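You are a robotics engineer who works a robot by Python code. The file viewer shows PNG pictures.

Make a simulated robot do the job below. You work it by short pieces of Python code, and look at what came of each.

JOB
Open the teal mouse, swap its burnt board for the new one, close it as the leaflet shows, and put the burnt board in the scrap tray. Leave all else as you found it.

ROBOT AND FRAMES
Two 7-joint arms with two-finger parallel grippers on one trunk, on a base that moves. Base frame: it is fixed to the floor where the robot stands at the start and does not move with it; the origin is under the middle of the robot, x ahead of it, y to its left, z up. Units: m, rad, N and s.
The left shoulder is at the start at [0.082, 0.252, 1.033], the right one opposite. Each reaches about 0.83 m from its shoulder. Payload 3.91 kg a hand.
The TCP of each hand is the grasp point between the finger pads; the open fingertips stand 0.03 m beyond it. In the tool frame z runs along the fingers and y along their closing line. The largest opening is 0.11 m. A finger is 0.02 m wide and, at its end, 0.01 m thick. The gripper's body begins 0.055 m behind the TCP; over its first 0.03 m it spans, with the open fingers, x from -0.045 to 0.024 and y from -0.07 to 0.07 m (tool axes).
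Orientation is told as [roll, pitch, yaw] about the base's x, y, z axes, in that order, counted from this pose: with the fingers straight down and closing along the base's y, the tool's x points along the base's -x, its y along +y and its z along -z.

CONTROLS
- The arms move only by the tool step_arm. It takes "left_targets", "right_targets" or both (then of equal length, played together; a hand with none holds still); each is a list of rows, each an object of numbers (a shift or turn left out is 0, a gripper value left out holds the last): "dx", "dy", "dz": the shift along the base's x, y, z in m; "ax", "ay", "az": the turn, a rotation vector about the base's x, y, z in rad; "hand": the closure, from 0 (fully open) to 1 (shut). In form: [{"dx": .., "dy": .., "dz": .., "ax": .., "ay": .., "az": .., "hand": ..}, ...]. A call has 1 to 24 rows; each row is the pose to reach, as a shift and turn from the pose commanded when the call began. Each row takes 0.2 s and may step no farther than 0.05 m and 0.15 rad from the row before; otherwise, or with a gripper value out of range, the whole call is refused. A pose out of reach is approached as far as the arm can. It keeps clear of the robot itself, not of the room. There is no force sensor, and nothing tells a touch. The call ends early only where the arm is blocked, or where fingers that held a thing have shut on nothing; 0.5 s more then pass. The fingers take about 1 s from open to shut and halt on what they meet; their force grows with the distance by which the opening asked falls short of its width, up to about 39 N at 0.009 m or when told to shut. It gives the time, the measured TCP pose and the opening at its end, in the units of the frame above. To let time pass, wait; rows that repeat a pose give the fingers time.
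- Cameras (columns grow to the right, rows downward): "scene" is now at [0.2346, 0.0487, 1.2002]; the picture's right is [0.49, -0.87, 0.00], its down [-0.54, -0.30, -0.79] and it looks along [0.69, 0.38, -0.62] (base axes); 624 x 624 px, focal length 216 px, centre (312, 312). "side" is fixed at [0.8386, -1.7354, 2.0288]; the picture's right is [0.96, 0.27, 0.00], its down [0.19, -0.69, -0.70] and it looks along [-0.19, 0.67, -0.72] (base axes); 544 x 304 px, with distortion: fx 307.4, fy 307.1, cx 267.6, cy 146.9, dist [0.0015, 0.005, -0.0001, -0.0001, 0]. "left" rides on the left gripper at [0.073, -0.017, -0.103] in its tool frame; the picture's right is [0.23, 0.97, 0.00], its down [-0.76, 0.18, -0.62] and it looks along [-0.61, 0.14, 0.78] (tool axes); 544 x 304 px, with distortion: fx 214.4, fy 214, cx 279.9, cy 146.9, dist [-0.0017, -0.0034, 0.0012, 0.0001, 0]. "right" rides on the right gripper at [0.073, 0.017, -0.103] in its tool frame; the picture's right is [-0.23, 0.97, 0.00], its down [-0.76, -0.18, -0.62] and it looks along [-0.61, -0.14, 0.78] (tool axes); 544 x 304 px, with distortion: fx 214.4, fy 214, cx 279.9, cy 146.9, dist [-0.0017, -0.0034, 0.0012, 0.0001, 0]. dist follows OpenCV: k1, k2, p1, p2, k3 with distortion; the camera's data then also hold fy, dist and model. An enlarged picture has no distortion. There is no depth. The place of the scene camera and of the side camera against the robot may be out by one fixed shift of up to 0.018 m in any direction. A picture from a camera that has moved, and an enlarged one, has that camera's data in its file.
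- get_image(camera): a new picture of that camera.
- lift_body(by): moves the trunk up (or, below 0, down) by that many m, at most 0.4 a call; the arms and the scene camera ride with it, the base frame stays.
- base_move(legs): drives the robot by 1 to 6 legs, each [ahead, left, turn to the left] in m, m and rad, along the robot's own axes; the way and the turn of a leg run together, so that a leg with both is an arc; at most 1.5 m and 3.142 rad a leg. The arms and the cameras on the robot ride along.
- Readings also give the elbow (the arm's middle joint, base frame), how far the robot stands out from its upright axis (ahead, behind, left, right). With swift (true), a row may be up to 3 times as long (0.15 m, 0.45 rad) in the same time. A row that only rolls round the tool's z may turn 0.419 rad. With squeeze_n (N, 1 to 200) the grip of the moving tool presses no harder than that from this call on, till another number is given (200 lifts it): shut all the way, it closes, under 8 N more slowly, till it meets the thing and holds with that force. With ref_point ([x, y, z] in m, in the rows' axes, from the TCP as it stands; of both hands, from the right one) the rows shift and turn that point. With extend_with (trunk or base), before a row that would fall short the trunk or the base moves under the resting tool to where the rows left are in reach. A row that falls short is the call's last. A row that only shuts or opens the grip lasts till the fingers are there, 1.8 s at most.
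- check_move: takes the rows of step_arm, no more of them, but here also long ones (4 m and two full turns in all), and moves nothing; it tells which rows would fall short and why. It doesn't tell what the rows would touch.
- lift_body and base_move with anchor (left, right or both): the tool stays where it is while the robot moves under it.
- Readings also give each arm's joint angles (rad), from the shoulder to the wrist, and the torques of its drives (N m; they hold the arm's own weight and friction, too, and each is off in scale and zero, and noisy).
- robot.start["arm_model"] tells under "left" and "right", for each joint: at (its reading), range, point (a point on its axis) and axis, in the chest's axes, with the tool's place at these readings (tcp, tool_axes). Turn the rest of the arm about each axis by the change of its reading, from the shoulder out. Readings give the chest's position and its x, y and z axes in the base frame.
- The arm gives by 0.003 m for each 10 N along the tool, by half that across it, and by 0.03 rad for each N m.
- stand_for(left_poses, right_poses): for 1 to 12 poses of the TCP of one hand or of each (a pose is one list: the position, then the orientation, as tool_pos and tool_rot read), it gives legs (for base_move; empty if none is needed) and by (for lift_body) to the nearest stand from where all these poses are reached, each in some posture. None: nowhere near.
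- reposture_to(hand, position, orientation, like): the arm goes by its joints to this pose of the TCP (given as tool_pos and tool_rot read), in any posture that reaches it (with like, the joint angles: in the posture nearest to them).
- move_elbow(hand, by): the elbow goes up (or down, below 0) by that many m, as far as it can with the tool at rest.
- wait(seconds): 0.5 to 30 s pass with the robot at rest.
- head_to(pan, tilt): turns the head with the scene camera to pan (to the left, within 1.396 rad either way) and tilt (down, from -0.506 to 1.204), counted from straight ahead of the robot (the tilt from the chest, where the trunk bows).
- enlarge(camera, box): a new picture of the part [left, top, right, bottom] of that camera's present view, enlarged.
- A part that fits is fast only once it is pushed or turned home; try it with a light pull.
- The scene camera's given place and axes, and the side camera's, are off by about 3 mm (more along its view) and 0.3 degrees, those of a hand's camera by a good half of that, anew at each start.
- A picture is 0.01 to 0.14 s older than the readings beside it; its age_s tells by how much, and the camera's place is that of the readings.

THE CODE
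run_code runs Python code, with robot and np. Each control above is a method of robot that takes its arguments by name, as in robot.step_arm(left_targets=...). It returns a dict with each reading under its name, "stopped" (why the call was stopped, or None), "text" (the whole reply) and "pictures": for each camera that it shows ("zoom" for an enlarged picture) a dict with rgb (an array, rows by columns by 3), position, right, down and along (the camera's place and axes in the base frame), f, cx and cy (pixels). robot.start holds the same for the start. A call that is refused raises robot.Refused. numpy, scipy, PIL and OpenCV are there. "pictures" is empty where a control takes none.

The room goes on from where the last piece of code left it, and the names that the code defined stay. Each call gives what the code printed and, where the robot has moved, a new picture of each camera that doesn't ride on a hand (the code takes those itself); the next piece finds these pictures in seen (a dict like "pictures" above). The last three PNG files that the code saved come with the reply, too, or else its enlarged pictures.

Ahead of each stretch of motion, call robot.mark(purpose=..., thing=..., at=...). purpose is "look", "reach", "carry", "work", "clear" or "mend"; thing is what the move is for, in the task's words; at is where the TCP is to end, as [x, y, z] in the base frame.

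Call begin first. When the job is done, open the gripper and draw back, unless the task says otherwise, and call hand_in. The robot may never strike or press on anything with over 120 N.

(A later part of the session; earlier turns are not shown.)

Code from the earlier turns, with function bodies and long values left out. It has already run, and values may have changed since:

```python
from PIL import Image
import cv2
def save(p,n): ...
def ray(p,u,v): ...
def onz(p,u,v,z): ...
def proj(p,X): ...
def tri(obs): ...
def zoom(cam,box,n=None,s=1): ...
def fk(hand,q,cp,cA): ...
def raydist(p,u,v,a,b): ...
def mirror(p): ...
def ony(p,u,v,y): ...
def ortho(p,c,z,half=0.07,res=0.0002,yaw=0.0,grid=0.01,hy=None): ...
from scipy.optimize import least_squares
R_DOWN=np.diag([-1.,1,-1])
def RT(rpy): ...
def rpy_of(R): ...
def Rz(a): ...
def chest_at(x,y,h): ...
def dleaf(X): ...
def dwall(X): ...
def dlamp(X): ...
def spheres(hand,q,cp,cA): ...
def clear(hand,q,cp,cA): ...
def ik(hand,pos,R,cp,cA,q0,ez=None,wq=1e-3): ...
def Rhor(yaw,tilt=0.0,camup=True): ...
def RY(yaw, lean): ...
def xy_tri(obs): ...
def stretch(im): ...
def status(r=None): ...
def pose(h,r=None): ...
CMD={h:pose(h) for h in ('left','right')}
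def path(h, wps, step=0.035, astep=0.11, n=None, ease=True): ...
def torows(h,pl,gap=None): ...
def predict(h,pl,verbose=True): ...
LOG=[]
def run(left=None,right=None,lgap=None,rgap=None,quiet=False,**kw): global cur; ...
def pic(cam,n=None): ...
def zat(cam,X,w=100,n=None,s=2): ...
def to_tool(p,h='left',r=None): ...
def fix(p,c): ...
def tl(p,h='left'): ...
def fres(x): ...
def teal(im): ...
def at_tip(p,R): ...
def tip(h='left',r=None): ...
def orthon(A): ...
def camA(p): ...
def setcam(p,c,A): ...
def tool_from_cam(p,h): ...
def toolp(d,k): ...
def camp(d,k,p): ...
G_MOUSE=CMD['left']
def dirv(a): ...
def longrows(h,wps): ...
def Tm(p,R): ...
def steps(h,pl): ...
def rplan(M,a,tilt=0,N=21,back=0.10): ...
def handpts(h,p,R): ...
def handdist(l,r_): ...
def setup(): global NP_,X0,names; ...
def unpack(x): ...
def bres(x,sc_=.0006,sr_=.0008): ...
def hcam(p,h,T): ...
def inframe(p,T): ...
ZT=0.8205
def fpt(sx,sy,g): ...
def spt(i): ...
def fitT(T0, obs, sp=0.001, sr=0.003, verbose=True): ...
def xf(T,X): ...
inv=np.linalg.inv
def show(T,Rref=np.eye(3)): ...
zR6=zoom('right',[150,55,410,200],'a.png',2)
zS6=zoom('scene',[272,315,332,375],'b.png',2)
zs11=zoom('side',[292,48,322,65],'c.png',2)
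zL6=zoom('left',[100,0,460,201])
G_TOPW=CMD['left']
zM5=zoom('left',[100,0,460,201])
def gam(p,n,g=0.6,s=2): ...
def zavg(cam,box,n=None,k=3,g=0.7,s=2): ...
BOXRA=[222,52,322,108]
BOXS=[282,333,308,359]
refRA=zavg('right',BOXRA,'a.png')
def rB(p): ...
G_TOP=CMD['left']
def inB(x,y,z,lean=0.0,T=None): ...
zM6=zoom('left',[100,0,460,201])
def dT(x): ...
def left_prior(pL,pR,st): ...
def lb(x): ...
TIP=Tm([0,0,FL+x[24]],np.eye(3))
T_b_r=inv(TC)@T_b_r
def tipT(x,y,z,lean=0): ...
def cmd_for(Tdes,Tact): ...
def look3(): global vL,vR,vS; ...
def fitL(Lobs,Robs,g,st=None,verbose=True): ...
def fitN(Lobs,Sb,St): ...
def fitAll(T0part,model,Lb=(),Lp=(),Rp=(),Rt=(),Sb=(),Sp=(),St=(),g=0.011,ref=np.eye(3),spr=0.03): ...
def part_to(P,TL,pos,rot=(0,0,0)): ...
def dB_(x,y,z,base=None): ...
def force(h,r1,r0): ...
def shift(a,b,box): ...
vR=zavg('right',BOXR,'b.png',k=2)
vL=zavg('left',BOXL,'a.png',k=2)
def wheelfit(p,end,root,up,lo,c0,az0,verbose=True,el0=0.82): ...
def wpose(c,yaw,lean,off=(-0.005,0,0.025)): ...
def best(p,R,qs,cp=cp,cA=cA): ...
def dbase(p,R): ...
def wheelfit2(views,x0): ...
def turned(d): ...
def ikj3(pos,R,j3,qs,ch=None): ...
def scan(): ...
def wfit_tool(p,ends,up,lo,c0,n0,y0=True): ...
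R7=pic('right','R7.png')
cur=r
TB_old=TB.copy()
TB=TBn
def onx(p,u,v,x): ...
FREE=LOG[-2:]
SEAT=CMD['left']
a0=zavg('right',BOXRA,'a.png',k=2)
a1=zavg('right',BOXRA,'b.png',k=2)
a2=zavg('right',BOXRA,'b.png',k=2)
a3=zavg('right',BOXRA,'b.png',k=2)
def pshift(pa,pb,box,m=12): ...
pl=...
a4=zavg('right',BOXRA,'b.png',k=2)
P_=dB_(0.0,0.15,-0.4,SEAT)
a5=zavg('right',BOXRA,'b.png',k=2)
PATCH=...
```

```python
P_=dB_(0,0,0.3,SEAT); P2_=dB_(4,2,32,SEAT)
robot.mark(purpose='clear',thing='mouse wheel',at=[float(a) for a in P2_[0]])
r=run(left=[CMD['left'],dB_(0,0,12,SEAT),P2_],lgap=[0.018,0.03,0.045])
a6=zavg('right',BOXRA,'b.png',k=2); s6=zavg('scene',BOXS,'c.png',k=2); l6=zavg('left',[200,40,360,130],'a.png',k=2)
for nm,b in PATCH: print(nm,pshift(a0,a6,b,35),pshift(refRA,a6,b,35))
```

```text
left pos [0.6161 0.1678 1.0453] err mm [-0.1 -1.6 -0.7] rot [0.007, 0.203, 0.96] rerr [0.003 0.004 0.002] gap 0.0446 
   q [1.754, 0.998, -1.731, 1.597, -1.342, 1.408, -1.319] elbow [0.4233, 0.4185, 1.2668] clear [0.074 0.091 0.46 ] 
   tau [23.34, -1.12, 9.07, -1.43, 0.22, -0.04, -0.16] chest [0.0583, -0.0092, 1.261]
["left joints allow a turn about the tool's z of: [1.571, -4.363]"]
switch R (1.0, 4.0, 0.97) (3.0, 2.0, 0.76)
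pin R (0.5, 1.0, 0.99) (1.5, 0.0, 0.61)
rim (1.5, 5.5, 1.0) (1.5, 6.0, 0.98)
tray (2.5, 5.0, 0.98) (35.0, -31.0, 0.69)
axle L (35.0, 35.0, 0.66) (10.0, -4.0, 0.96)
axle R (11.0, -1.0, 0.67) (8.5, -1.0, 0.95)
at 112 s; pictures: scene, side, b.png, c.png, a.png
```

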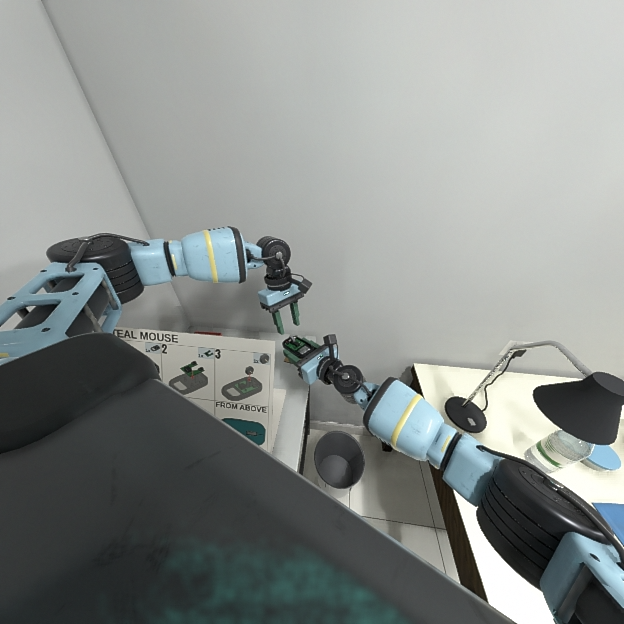

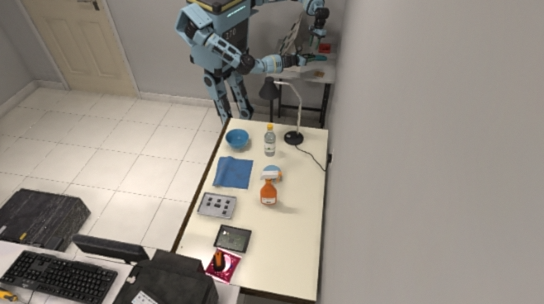

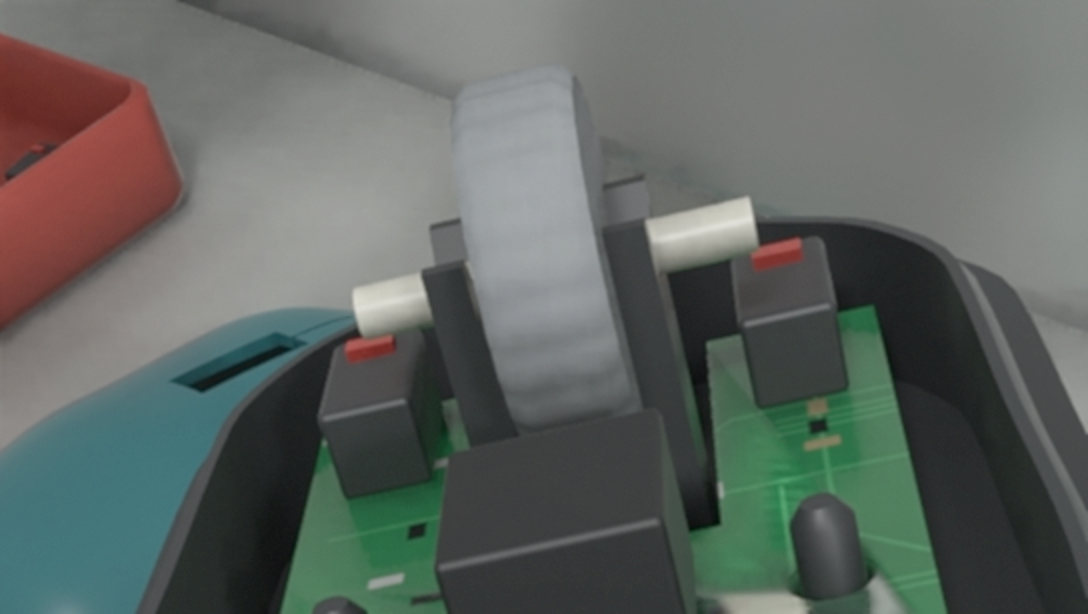

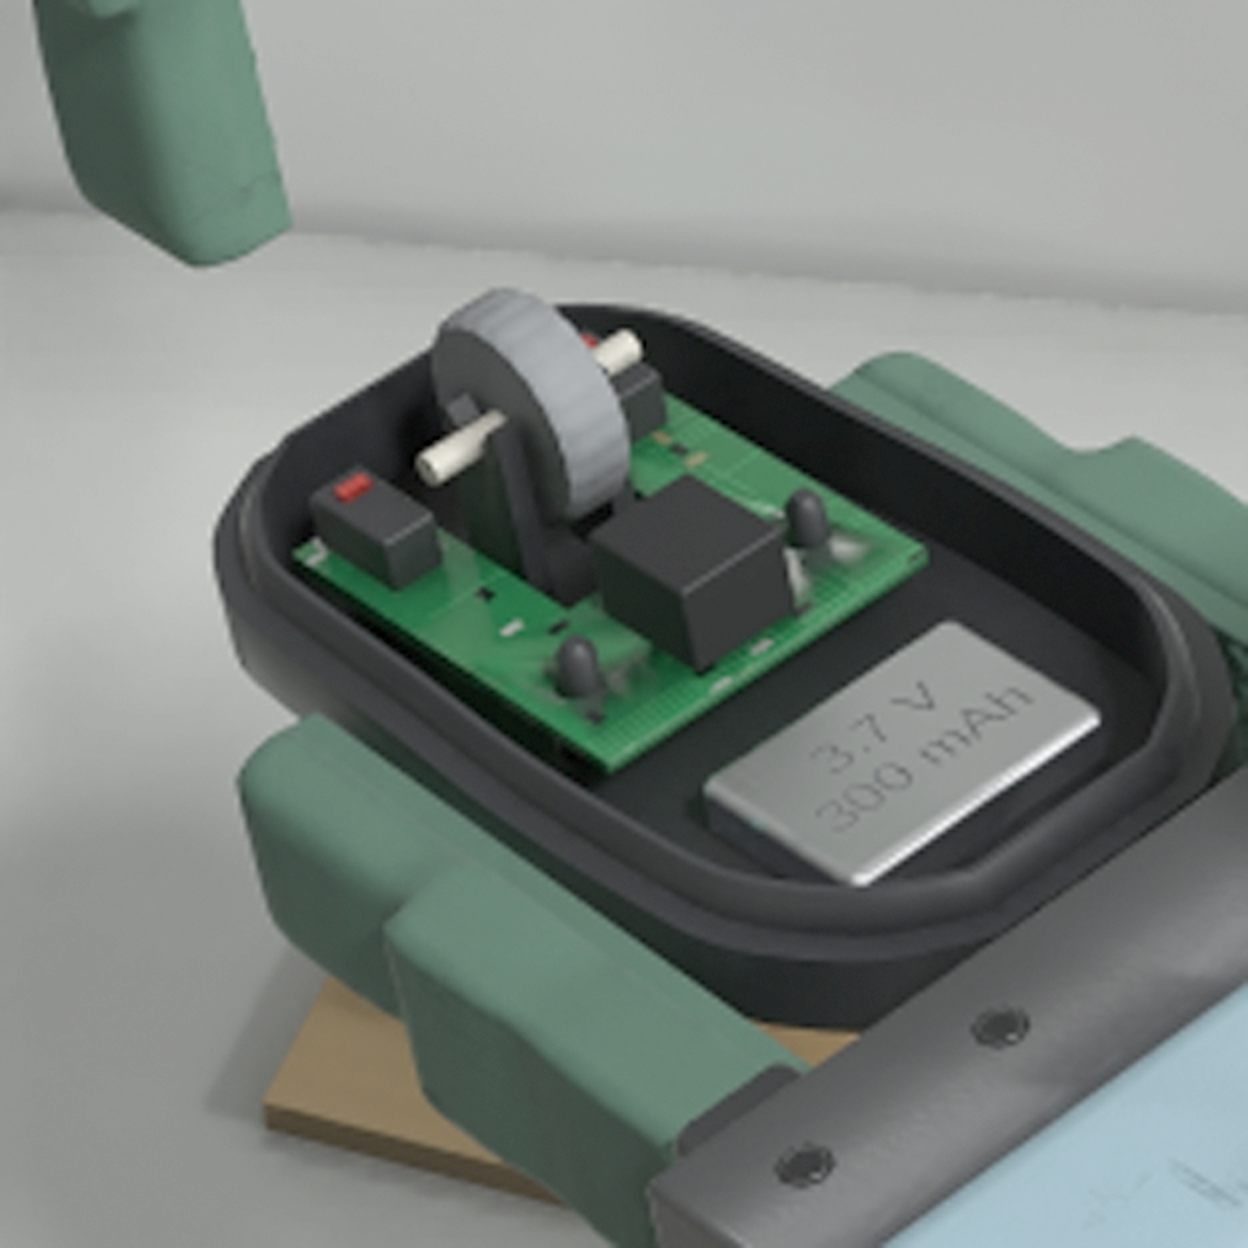

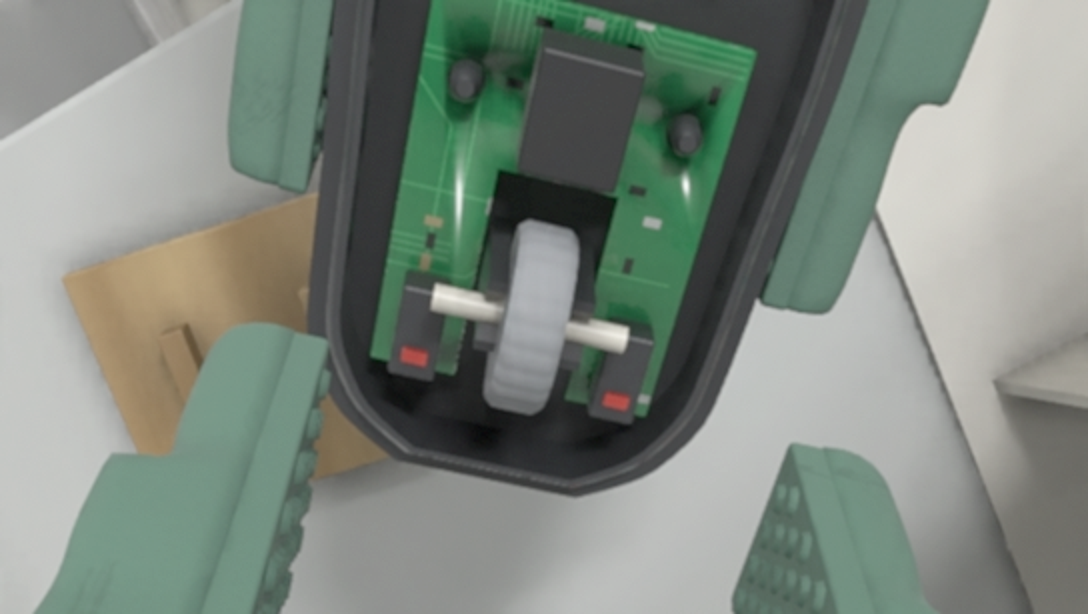

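```python
def mont(ps,n,g=0.7,cols=2,w=544):
    ims=[Image.fromarray((255*(p['rgb']/255.)**g).astype(np.uint8)) for p in ps]; ims=[i.resize((w,int(i.height*w/i.width)),Image.BICUBIC) for i in ims]
    H=max(i.height for i in ims); M=Image.new('RGB',(w*cols,H*((len(ims)+cols-1)//cols)))
    for k,i in enumerate(ims): M.paste(i,((k%cols)*w,(k//cols)*H))
    M.save(n)
mont([zM5,zM6,zL6,zs11],'a.png',w=720); gam(zR6,'b.png',0.7); gam(zS6,'c.png',0.7)
print(G_TOP,G_TOPW,G_MOUSE); print('closed tip in B',show(inv(TB_old)@Tm(*G_TOPW)@TIP,R_DOWN)); print('right tool in B',show(T_b_r,np.eye(3)),T_b_r)
print([ (p['f'],p['cx'],p['cy']) for p in (zM5,zM6,zL6,zR6)])
print(tool_from_cam(zM6,'left'),tool_from_cam(zM5,'left'))
```

```text
(array([0.645 , 0.383 , 0.8552]), array([[-0.9564, -0.1987, -0.2139],
       [-0.1939,  0.9801, -0.0434],
       [ 0.2182,  0.    , -0.9759]])) (array([0.5947, 0.1405, 1.0057]), array([[-0.5311, -0.8134, -0.2372],
       [-0.7427,  0.5817, -0.3317],
       [ 0.4078,  0.    , -0.9131]])) (array([0.6025, 0.3636, 0.8641]), array([[-0.9717, -0.0929, -0.2173],
       [-0.0906,  0.9957, -0.0203],
       [ 0.2182, -0.    , -0.9759]]))
closed tip in B pos mm [-6.56  1.1  13.4 ] rot mrad [ -1.3 217.2  -5.2]
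right tool in B pos mm [-7.7  -0.06 -3.6 ] rot mrad [2212.4    0.  2212.4] [[ 0.     -0.009   1.     -0.0077]
 [ 0.009  -0.9999 -0.009  -0.0001]
 [ 1.      0.009   0.     -0.0036]
 [ 0.      0.      0.      1.    ]]
[(321.2, 271.7, 224.4), (321.2, 271.7, 224.4), (321.2, 271.7, 224.4), (447.2, 271.8, 194.6)]
(array([0.6449, 0.3832, 0.8549]), array([[-0.9555, -0.2001, -0.2167],
       [-0.1959,  0.9798, -0.0408],
       [ 0.2205,  0.0034, -0.9754]])) (array([0.6451, 0.3828, 0.8552]), array([[-0.9555, -0.2001, -0.2167],
       [-0.1959,  0.9798, -0.0408],
       [ 0.2205,  0.0034, -0.9754]]))
at 112 s; pictures: a.png, b.png, c.png
```

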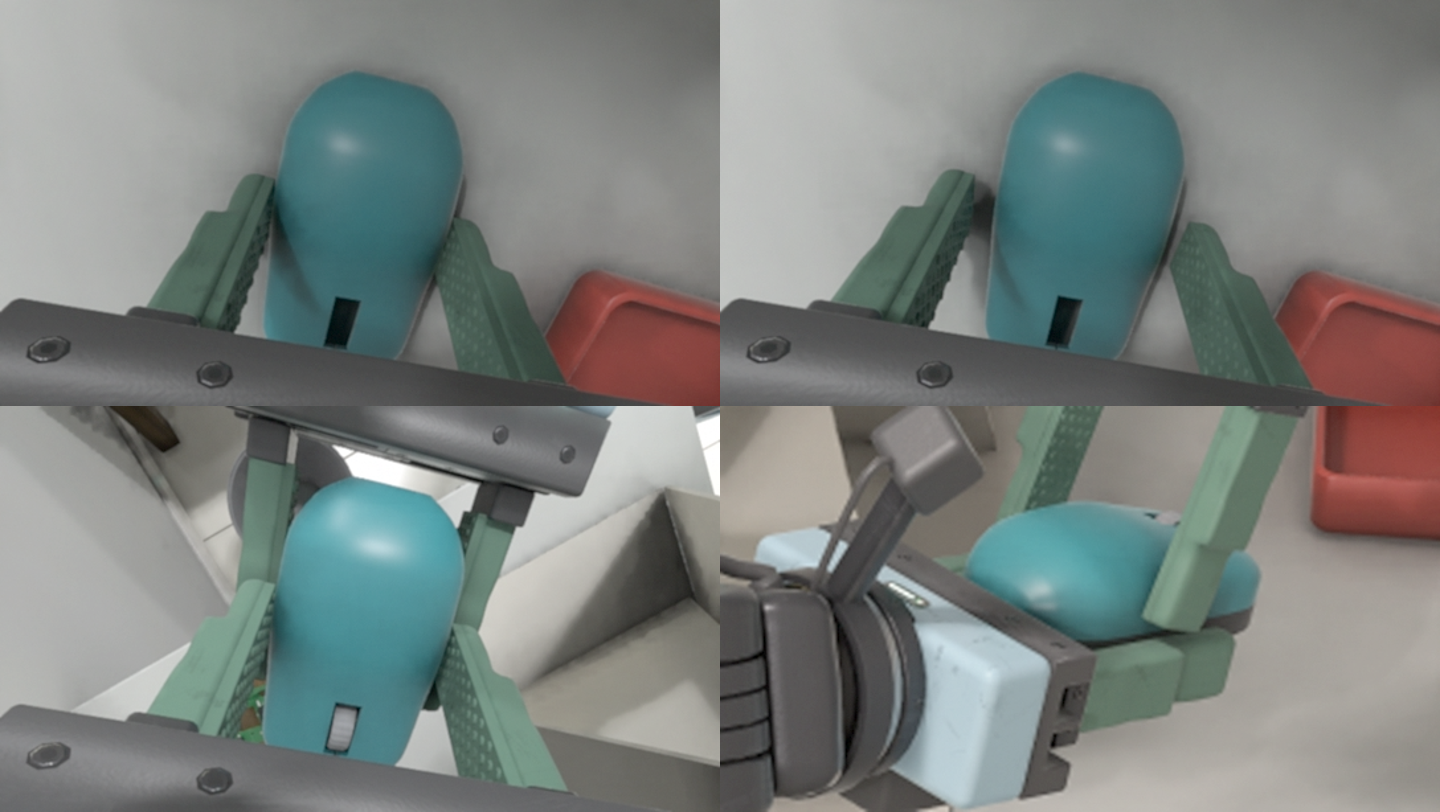

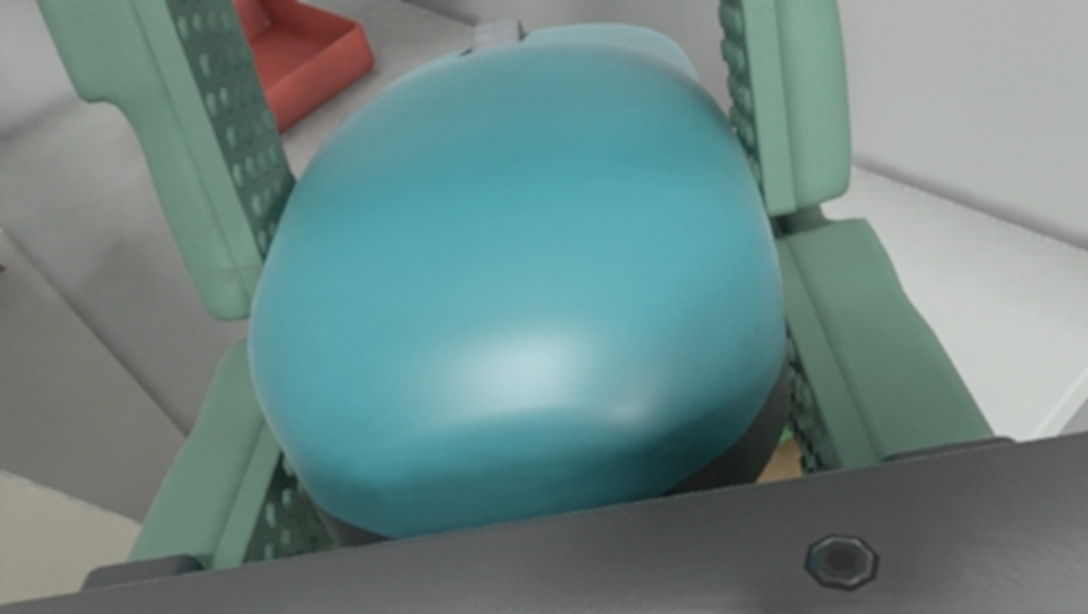

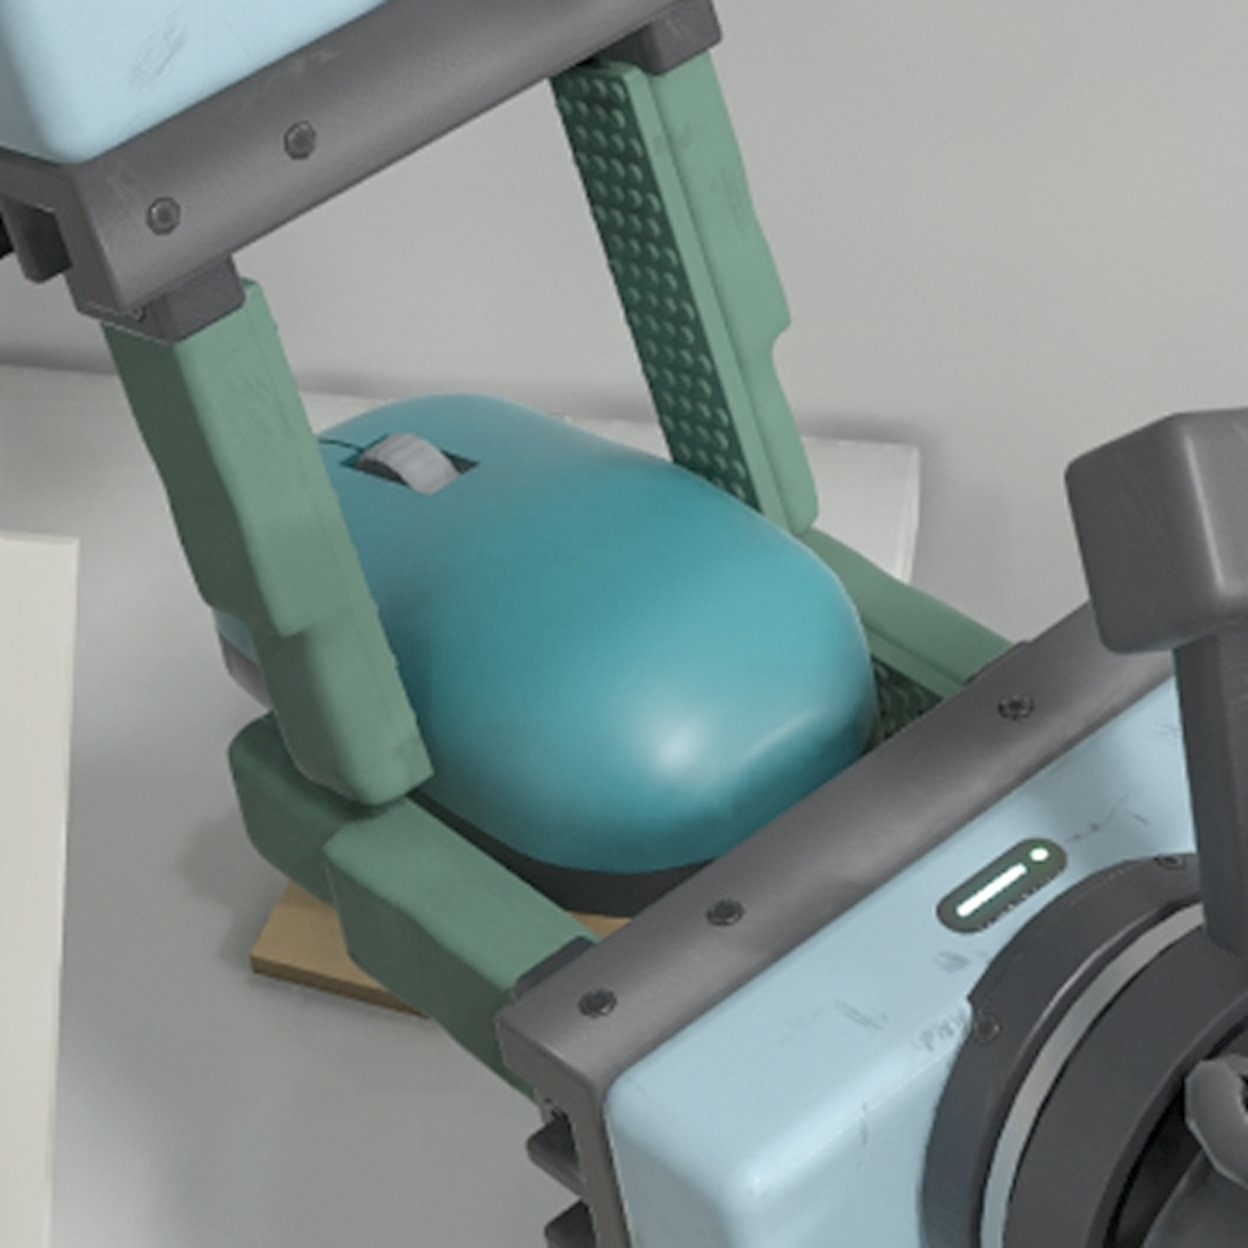

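```python
pl=path('left',[(np.array([0.638,0.26,1.025]),RY(0.62,0.21)),(G_TOP[0]+[0,-0.004,0.065],RY(0.22,0.22)),(G_TOP[0]+[0,0,0.035],G_TOP[1]),(G_TOP[0]+[0,0,0.0012],G_TOP[1])],step=0.032)
o=predict('left',pl); print(o[:,0].round(3),min(handdist(a,CMD['right']) for a in pl),ikj3(*G_TOP,-1.8,np.array(cur['left_joint angles']))[2]); print([(a[0]-G_TOP[0]).round(3) for a in pl[-5:]])
assert o[:,0].min()>0.012 and o[:,1].min()>0.015
robot.mark(purpose='reach',thing='teal mouse top shell',at=[float(a) for a in G_TOP[0]])
n=len(pl); r=run(left=pl,lgap=0.08,squeeze_n=200)
BOXM=[100,0,460,201]
m1=zavg('left',BOXM,'a.png',k=2); gam(zM6,'b.png',0.7)
```

```text
left rows 12 min clear [0.018 0.034 0.477] err 0.0 q end [ 1.37  0.98 -1.79  0.92 -1.31  1.27 -2.77] elbow [0.414 0.419 1.185]
[0.081 0.095 0.103 0.1   0.095 0.086 0.076 0.065 0.054 0.041 0.026 0.018] 0.0498227724535515 [0.017 0.034]
[array([-0.   , -0.02 ,  0.097]), array([-0.   , -0.006,  0.073]), array([ 0.   , -0.001,  0.046]), array([0.   , 0.   , 0.017]), array([0.   , 0.   , 0.001])]
left pos [0.6444 0.3832 0.8558] err mm [-0.6  0.2 -0.6] rot [0.0, 0.221, 0.197] rerr [-0.     0.001 -0.003] gap 0.0797 
   q [1.375, 0.977, -1.813, 0.909, -1.3, 1.265, -2.777] elbow [0.4149, 0.4165, 1.1849] clear [0.018 0.033 0.651] 
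   tau [21.13, 5.3, 5.74, -2.38, -0.01, 0.05, -0.16] chest [0.0582, -0.0093, 1.2611]
["left joints allow a turn about the tool's z of: [0.175, -5.934]"]
at 115 s; pictures: scene, side, a.png, b.png
```

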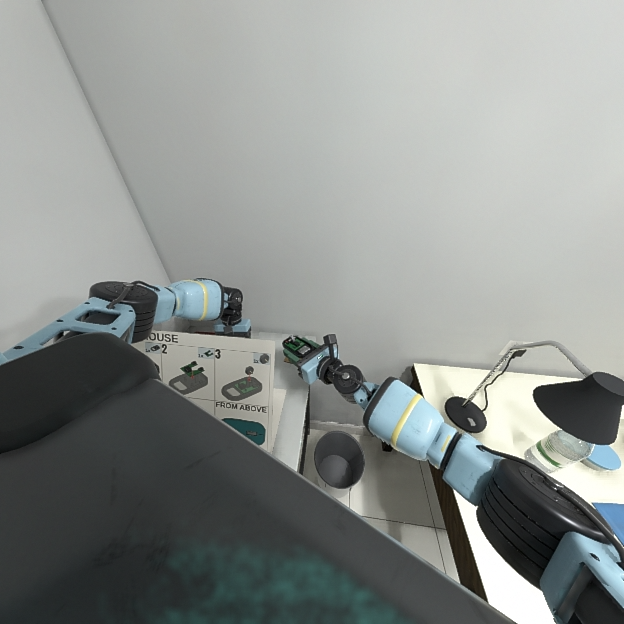

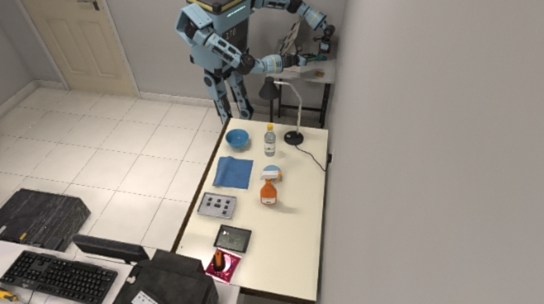

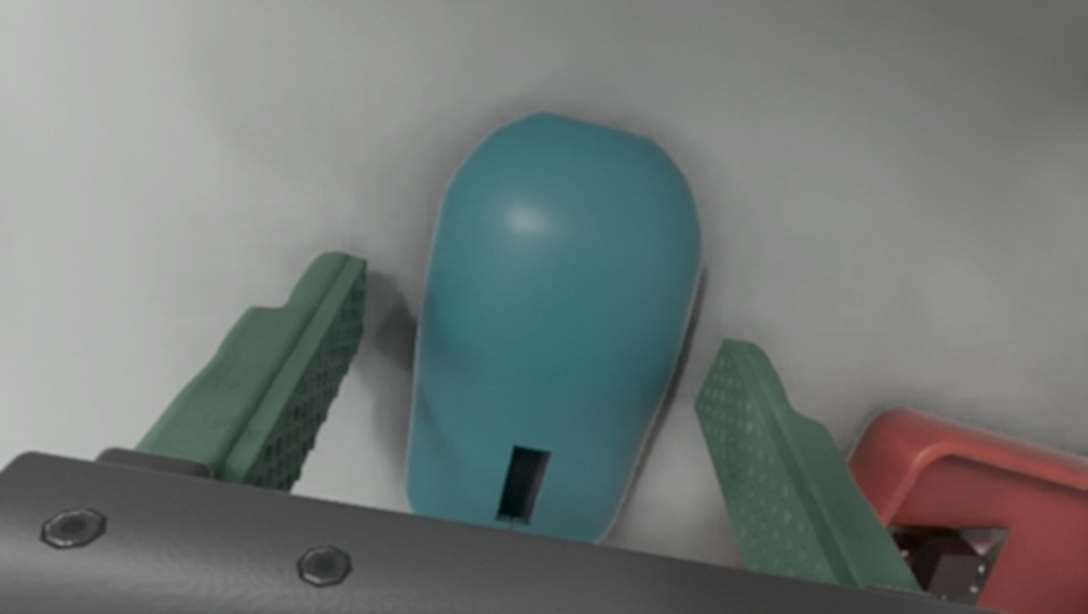

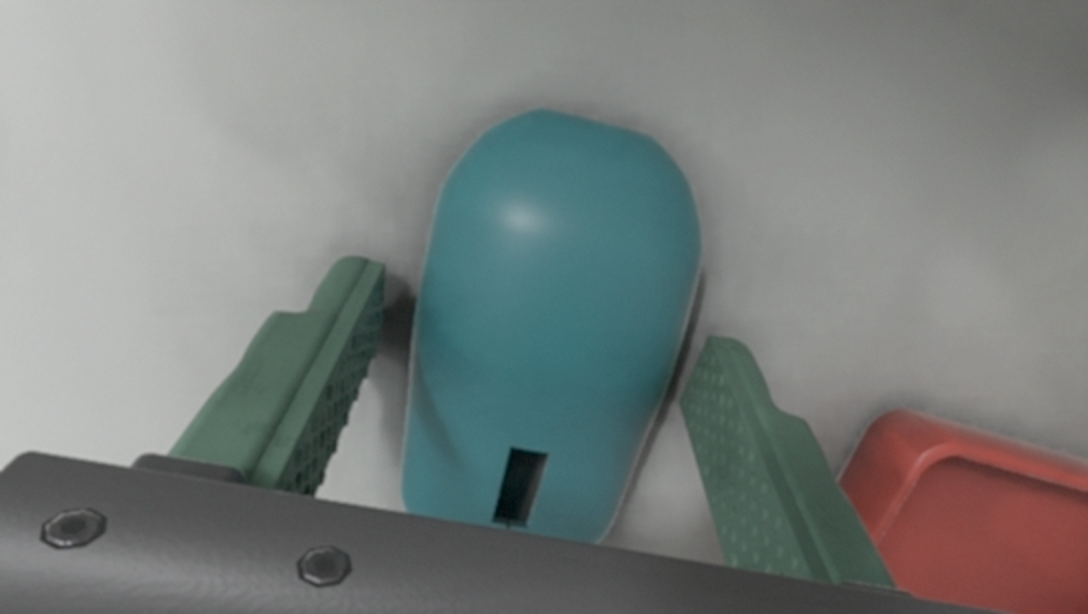

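```python
def tealmap(p):
    a=p['rgb'].astype(np.float32); return (a[...,2]-a[...,0])/(a.sum(2)/3+12)
from scipy.ndimage import map_coordinates, gaussian_filter
def edge(p,uv,nrm,w=9):
    # subpixel teal edge along the normal (2x pixels)
    a=p['rgb'].astype(np.float32); M=a[...,2]-a[...,0]; t=np.linspace(-w,w,8*w+1); tan=np.array([-nrm[1],nrm[0]])
    pr=np.mean([map_coordinates(M,[((uv[1]+t*nrm[1]+s*tan[1])/2-0.5),((uv[0]+t*nrm[0]+s*tan[0])/2-0.5)],order=1) for s in (-4,-2,0,2,4)],0)
    g=-np.gradient(gaussian_filter(pr,4)); return t[np.argmax(g)]
TSH=Tm(*tool_from_cam(zM6,'left'))     # tool in the world at zM6
p6=hcam(zM6,'left',TSH)
slot=[((511,447),0.024),((547,453),0.024),((492,521),0.019),((527,527),0.019)]
outl=[((570,114),(0.22,-0.97),0.001),((620,126),(0.25,-0.97),0.001),((510,118),(-0.45,-0.89),0.001),((462,157),(-0.8,-0.6),0.001),((672,160),(0.8,-0.6),0.001),((697,215),(0.98,-0.17),0.001),((430,240),(-0.99,-0.15),0.002),((404,460),(-1,-0.06),0.002),((628,480),(0.92,0.38),0.002),((693,295),(0.97,0.25),0.003)]
SL=[(uv,xf(inv(TSH),onz(p6,uv[0]/2,uv[1]/2,ZT+z))) for uv,z in slot]
OL=[]
for uv,nr,z in outl:
    nr=np.array(nr)/np.linalg.norm(nr); uv2=np.array(uv)+edge(zM6,uv,nr)*nr; OL.append((uv2,nr,xf(inv(TSH),onz(p6,*(uv2/2),ZT+z))))
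pT6=hcam(zM6,'left',np.eye(4))
SF=Tm(np.array([0,0,0.03]),RY(0,0.2205).T)   # shell-like frame at the fingertips, in the tool
def shellfit(p,sr=0.01,skip=()):
    so=[np.array(uv)+pshift(zM6,p,(uv[0]-9,uv[1]-9,uv[0]+9,uv[1]+(9 if i<2 else 2)),10)[:2] for i,(uv,X) in enumerate(SL)]
    eo=[edge(p,uv,nr) for uv,nr,X in OL]
    def f(x):
        D=SF@dT(x)@inv(SF); e=[]
        for (uv,X),o in zip(SL,so): e+=list((proj(pT6,xf(D,X))[0]*2-o)/0.6)
        for i,((uv,nr,X),o) in enumerate(zip(OL,eo)):
            if i not in skip: e.append(((proj(pT6,xf(D,X))[0]*2-uv)@nr-o)/0.6)
        return np.r_[e,x[:3]/0.004,x[3:5]/sr,x[5]/0.03]
    s=least_squares(f,np.zeros(6),x_scale=1e-3,loss='soft_l1'); print(s.fun[:-6].round(1),'\n  shell shift mm/mrad',(s.x*1000).round(2)); return s.x
xm1=shellfit(m1,0.003); x5=shellfit(zM5); xL6=shellfit(zL6)
```

```text
[-0.2 -0.  -0.2 -0.4  0.4  0.4 -0.4  0.  -0.1  0.1 -0.3  1.2 -0.8  0.7
  0.1 -1.1 -1.2  2.5] 
  shell shift mm/mrad [ 0.44  0.75 -2.04 -0.74 -0.75  4.61]
[ 0.5 -0.1 -0.  -0.2 -0.1 -0.3 -0.7  1.2 -0.6  0.5  0.8  0.1 -1.2  0.3
 -0.4 -0.5 -0.2  0.4] 
  shell shift mm/mrad [ 0.05 -0.76  0.79 -4.22  4.16 -0.08]
[ 1.1  2.1 -3.8 -0.2  1.6 -0.1 -4.2  1.   2.7  3.5 -0.3 -1.3 -0.1 -0.7
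 -0.4 -0.6 -0.5 -1.4] 
  shell shift mm/mrad [ -0.24  -0.73   1.66   7.22 -11.19   1.93]
at 115 s; pictures: none, as the robot has not moved
```

```python
P_=(CMD['left'][0]+Rz(0.2)@np.array([0.0003,0.0014,-0.0024]),RY(0.204,0.22))
robot.mark(purpose='reach',thing='teal mouse top shell',at=[float(a) for a in P_[0]])
r=run(left=[P_],lgap=0.068)
m2=zavg('left',BOXM,'a.png',k=2); xm2=shellfit(m2,0.003)
if xm2[2]>-0.0004:
    r=run(left=[P_],lgap=0.0,squeeze_n=30)
    m3=zavg('left',BOXM,'b.png',k=2); xm3=shellfit(m3,0.005)
```

```text
left pos [0.6454 0.3842 0.8547] err mm [ 0.4 -0.2  0.7] rot [0.001, 0.221, 0.206] rerr [0.001 0.001 0.002] gap 0.0678 
   q [1.37, 0.976, -1.812, 0.902, -1.299, 1.262, -2.775] elbow [0.4164, 0.4178, 1.1853] clear [0.017 0.033 0.651] 
   tau [21.82, 4.74, 5.7, -2.4, 0.06, 0.12, -0.19] chest [0.0582, -0.0092, 1.261]
["left joints allow a turn about the tool's z of: [0.175, -5.934]"]
[ 0.2 -0.1  0.2  0.3 -0.4 -0.3 -0.4  0.8 -0.1  0.5 -0.4  0.3  0.1  0.3
 -0.2 -0.9 -0.2 -1.3] 
  shell shift mm/mrad [ 0.47 -0.53  0.35 -0.14 -0.28 -6.77]
left pos [0.6455 0.3842 0.8546] err mm [ 0.5 -0.2  0.6] rot [0.001, 0.221, 0.206] rerr [0.001 0.001 0.002] gap 0.0592 
   q [1.37, 0.976, -1.812, 0.902, -1.299, 1.26, -2.775] elbow [0.4164, 0.4178, 1.1853] clear [0.017 0.033 0.651] 
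   tau [21.03, 4.31, 5.8, -2.81, 0.09, 0.13, -0.22] chest [0.0583, -0.0092, 1.261]
["left joints allow a turn about the tool's z of: [0.175, -5.934]"]
[ 0.4  0.  -0.4 -0.6  0.1 -0.5 -0.7  2.2 -0.2  1.2  0.1  0.3 -2.4 -0.1
 -0.4 -0.5 -0.1  1.3] 
  shell shift mm/mrad [ 0.54 -0.76  0.27 -2.44  1.21 -5.84]
at 117 s; pictures: scene, side, a.png, b.png
```

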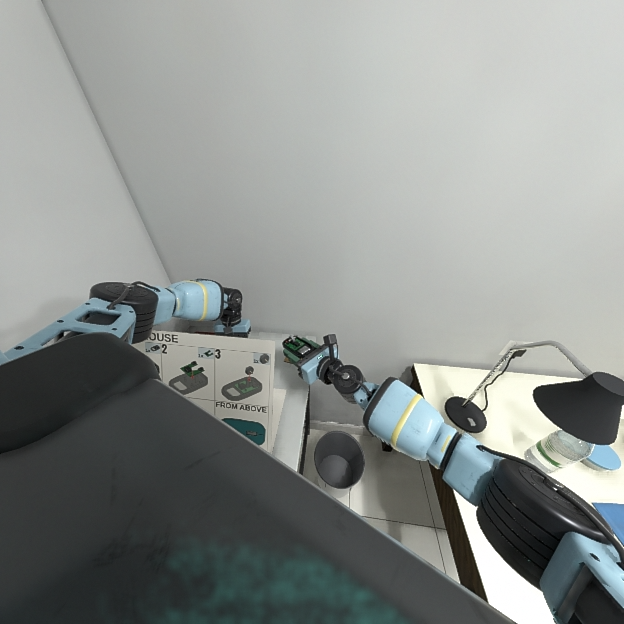

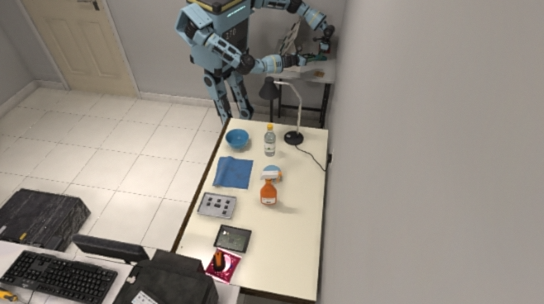

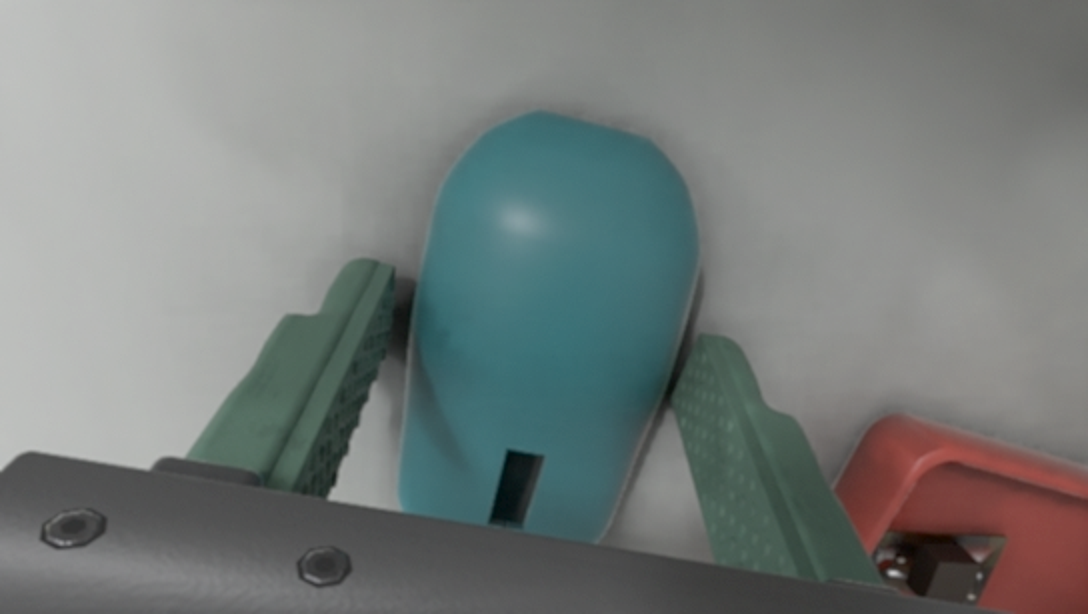

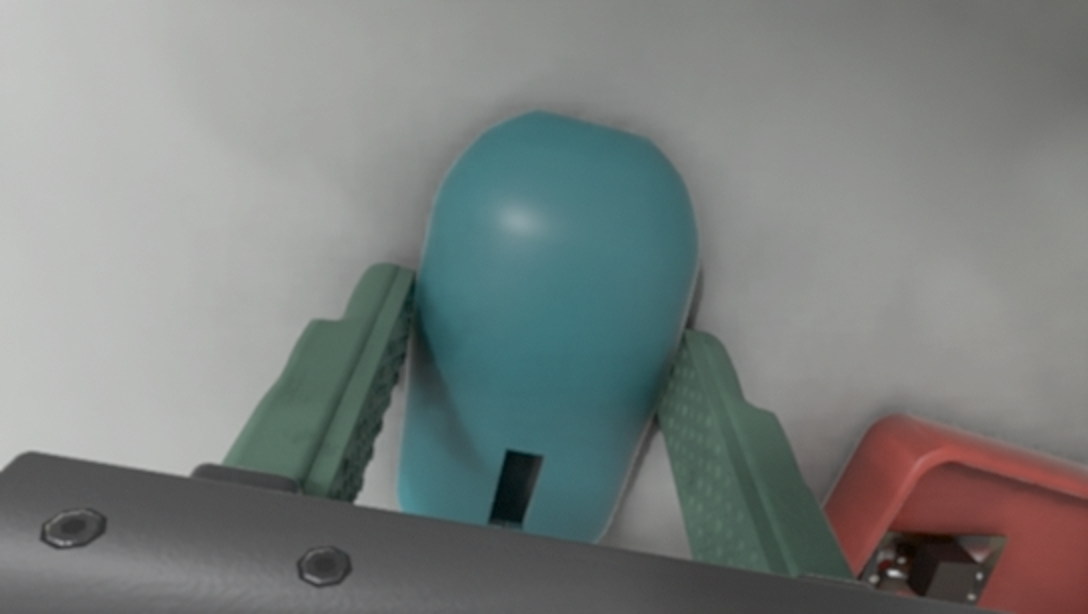

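```python
Tc=TB@inv(TB_old)@Tm(*G_TOPW); CLOSED=(Tc[:3,3],Tc[:3,:3])
p0,R0=CMD['left']
pl=path('left',[(p0+[0,-0.003,0.04],None),(np.array([0.64,0.31,1.0]),RY(0.5,0.29)),(dB_(85,20,55,CLOSED)[0],RY(0.82,0.38)),dB_(12,1,43,CLOSED),dB_(0,0,32,CLOSED)],step=0.034)
o=predict('left',pl); print(o[:,0].round(3),o[:,1].round(3),min(handdist(a,CMD['right']) for a in pl))
shp=np.array([xf(SF,np.array(a)/1000) for a in [(-50,0,-5),(-35,28,-5),(-35,-28,-5),(58,0,-5)]])
print([ (xf(inv(TB),p+R@shp[0])*1000).round(0) for p,R in pl[-8:]])
assert o[:,0].min()>0.012 and o[:,1].min()>0.015 and len(pl)<=24
robot.mark(purpose='carry',thing='teal mouse top shell',at=[float(a) for a in CLOSED[0]])
r=run(left=pl)
BOXL=BOXM; BOXR=[130,0,430,168]; BOXS2=[272,315,332,375]
look3(); print('tip',show(left_prior(vL,vR,LOG[-1])@TIP,R_DOWN)); xs=shellfit(vL,0.005)
```

```text
left rows 13 min clear [0.026 0.032 0.459] err 0.0 q end [ 1.71  1.   -1.73  1.57 -1.15  1.34 -1.41] elbow [0.424 0.419 1.256]
[0.026 0.041 0.055 0.069 0.081 0.091 0.099 0.107 0.111 0.104 0.089 0.071
 0.061] [0.034 0.033 0.032 0.033 0.035 0.037 0.038 0.041 0.046 0.053 0.068 0.084
 0.092] 0.030753749315744636
[array([118.,  89.,  29.]), array([94., 73., 43.]), array([68., 56., 54.]), array([42., 38., 61.]), array([16., 22., 60.]), array([-15.,  11.,  56.]), array([-44.,   2.,  51.]), array([-57.,   1.,  40.])]
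left pos [0.5977 0.1439 1.0372] err mm [-0.9 -0.7  0.1] rot [0.0, 0.418, 0.959] rerr [-0.001 -0.002  0.008] gap 0.0592 
   q [1.705, 1.004, -1.724, 1.576, -1.15, 1.335, -1.398] elbow [0.4218, 0.4192, 1.2541] clear [0.06  0.094 0.459] 
   tau [21.67, -1.0, 9.33, -1.43, 0.39, -0.17, -0.15] chest [0.0585, -0.0093, 1.261]
["left joints allow a turn about the tool's z of: [1.571, -4.538]"]
tip pos mm [-8.63  2.21 46.92] rot mrad [ -5.7 217.8   0.1]
[-0.8  1.3 -1.9  0.1  2.7 -9.4  9.1 22.7  2.4  3.3 -1.3 -0.9 -1.6  1.1
  0.1  0.3 -1.8 -1.3] 
  shell shift mm/mrad [ 0.31 -0.77  1.28  1.51 -4.84 -7.  ]
at 120 s; pictures: scene, side, a.png, b.png, c.png
```

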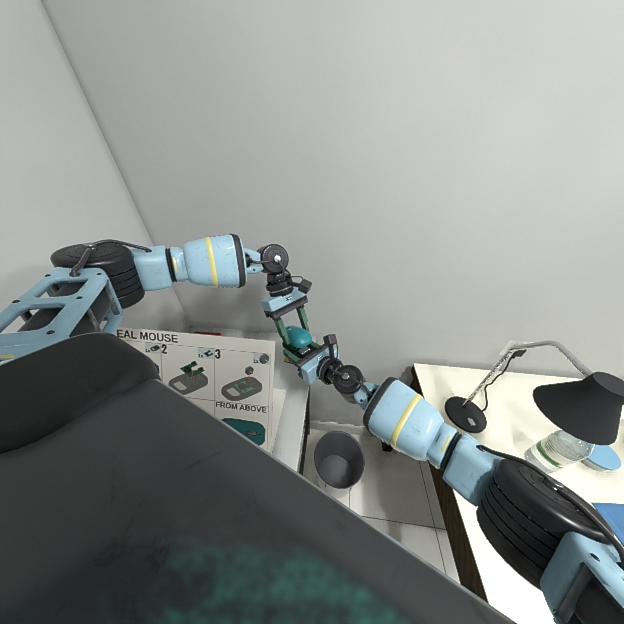

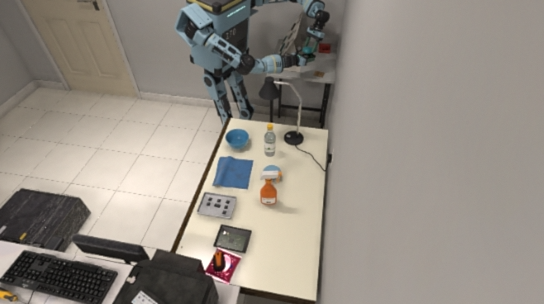

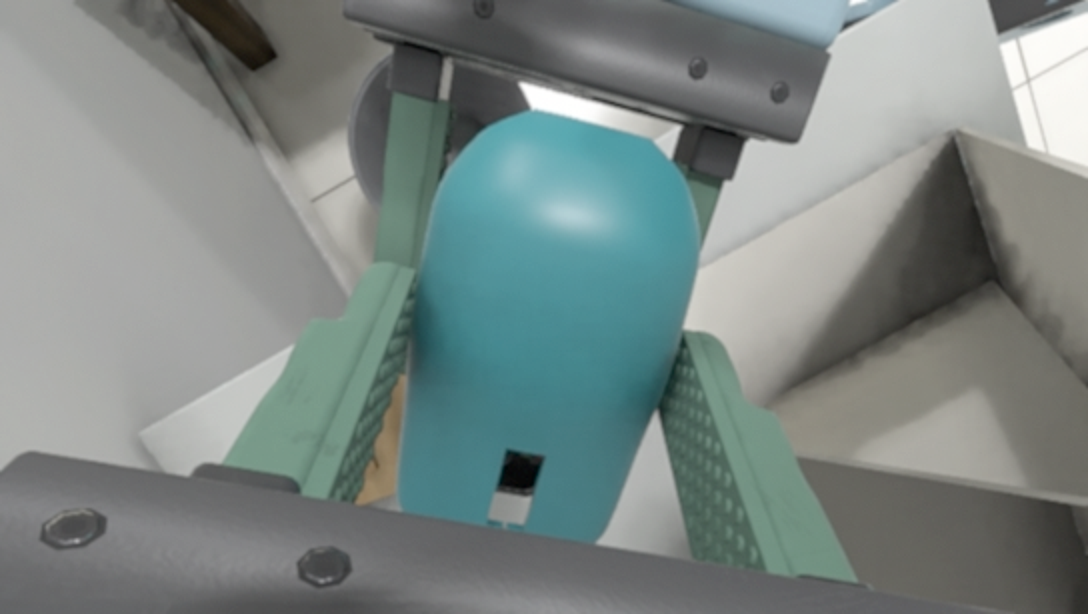

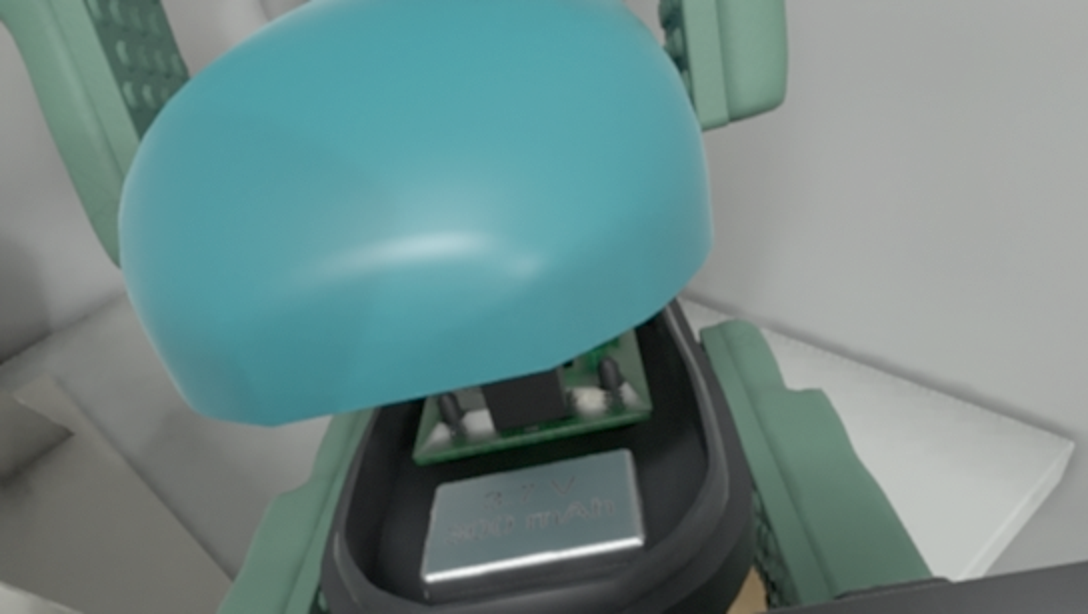

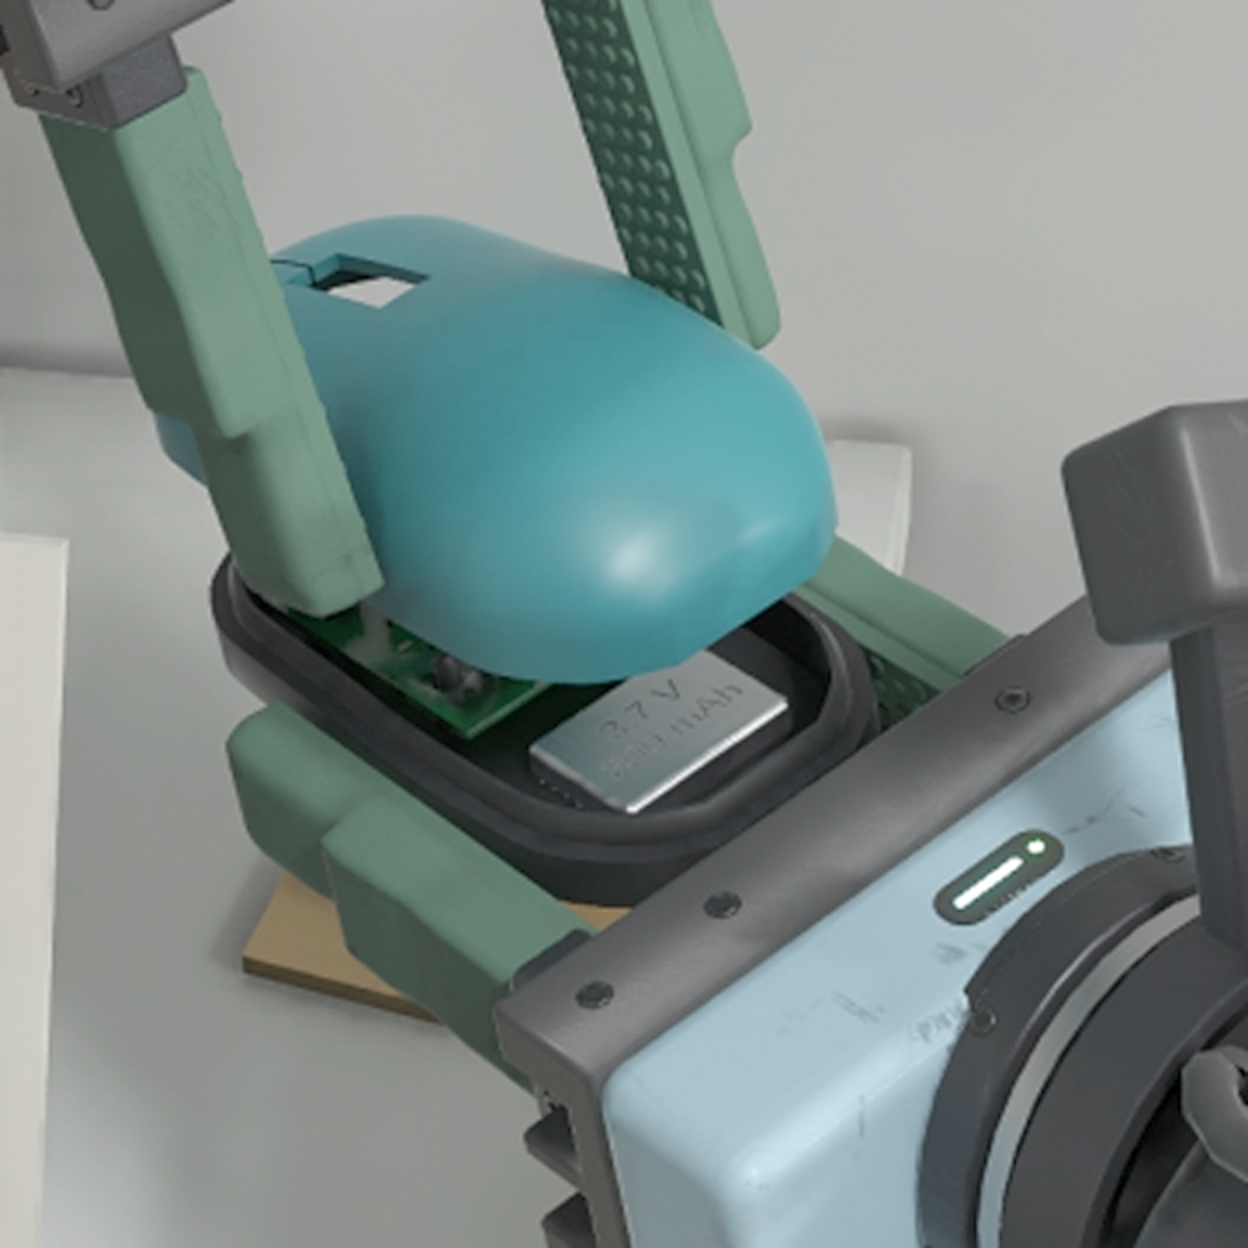

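```python
gam(zL6,'a.png',0.7); gam(R7,'b.png',0.7)
for i,a in enumerate(LOG[:9]): print(i,a['time'],a['left_tool_pos'],a['left_finger_gap'],a['right_finger_gap'])
print(tool_from_cam(zL6,'left')[0],tool_from_cam(zR6,'right')[0])
```

```text
0 13.4 [0.6333, 0.3499, 0.9902] 0.0899 0.1099
1 15.1 [0.6051, 0.3625, 0.867] 0.074 0.1099
2 16.0 [0.6025, 0.363, 0.8639] 0.0594 0.1099
3 17.3 [0.6019, 0.3632, 0.8842] 0.0591 0.1099
4 23.7 [0.5944, 0.1395, 1.0048] 0.0591 0.08
5 25.6 [0.5944, 0.1395, 1.0044] 0.0591 0.0723
6 26.6 [0.5946, 0.1395, 1.0046] 0.0591 0.0592
7 27.9 [0.5969, 0.1413, 1.0126] 0.0591 0.0592
8 31.6 [0.6448, 0.3814, 0.8539] 0.0591 0.0592
[0.5951 0.1405 1.0065] [0.5865 0.1247 0.9611]
at 120 s; pictures: a.png, b.png
```

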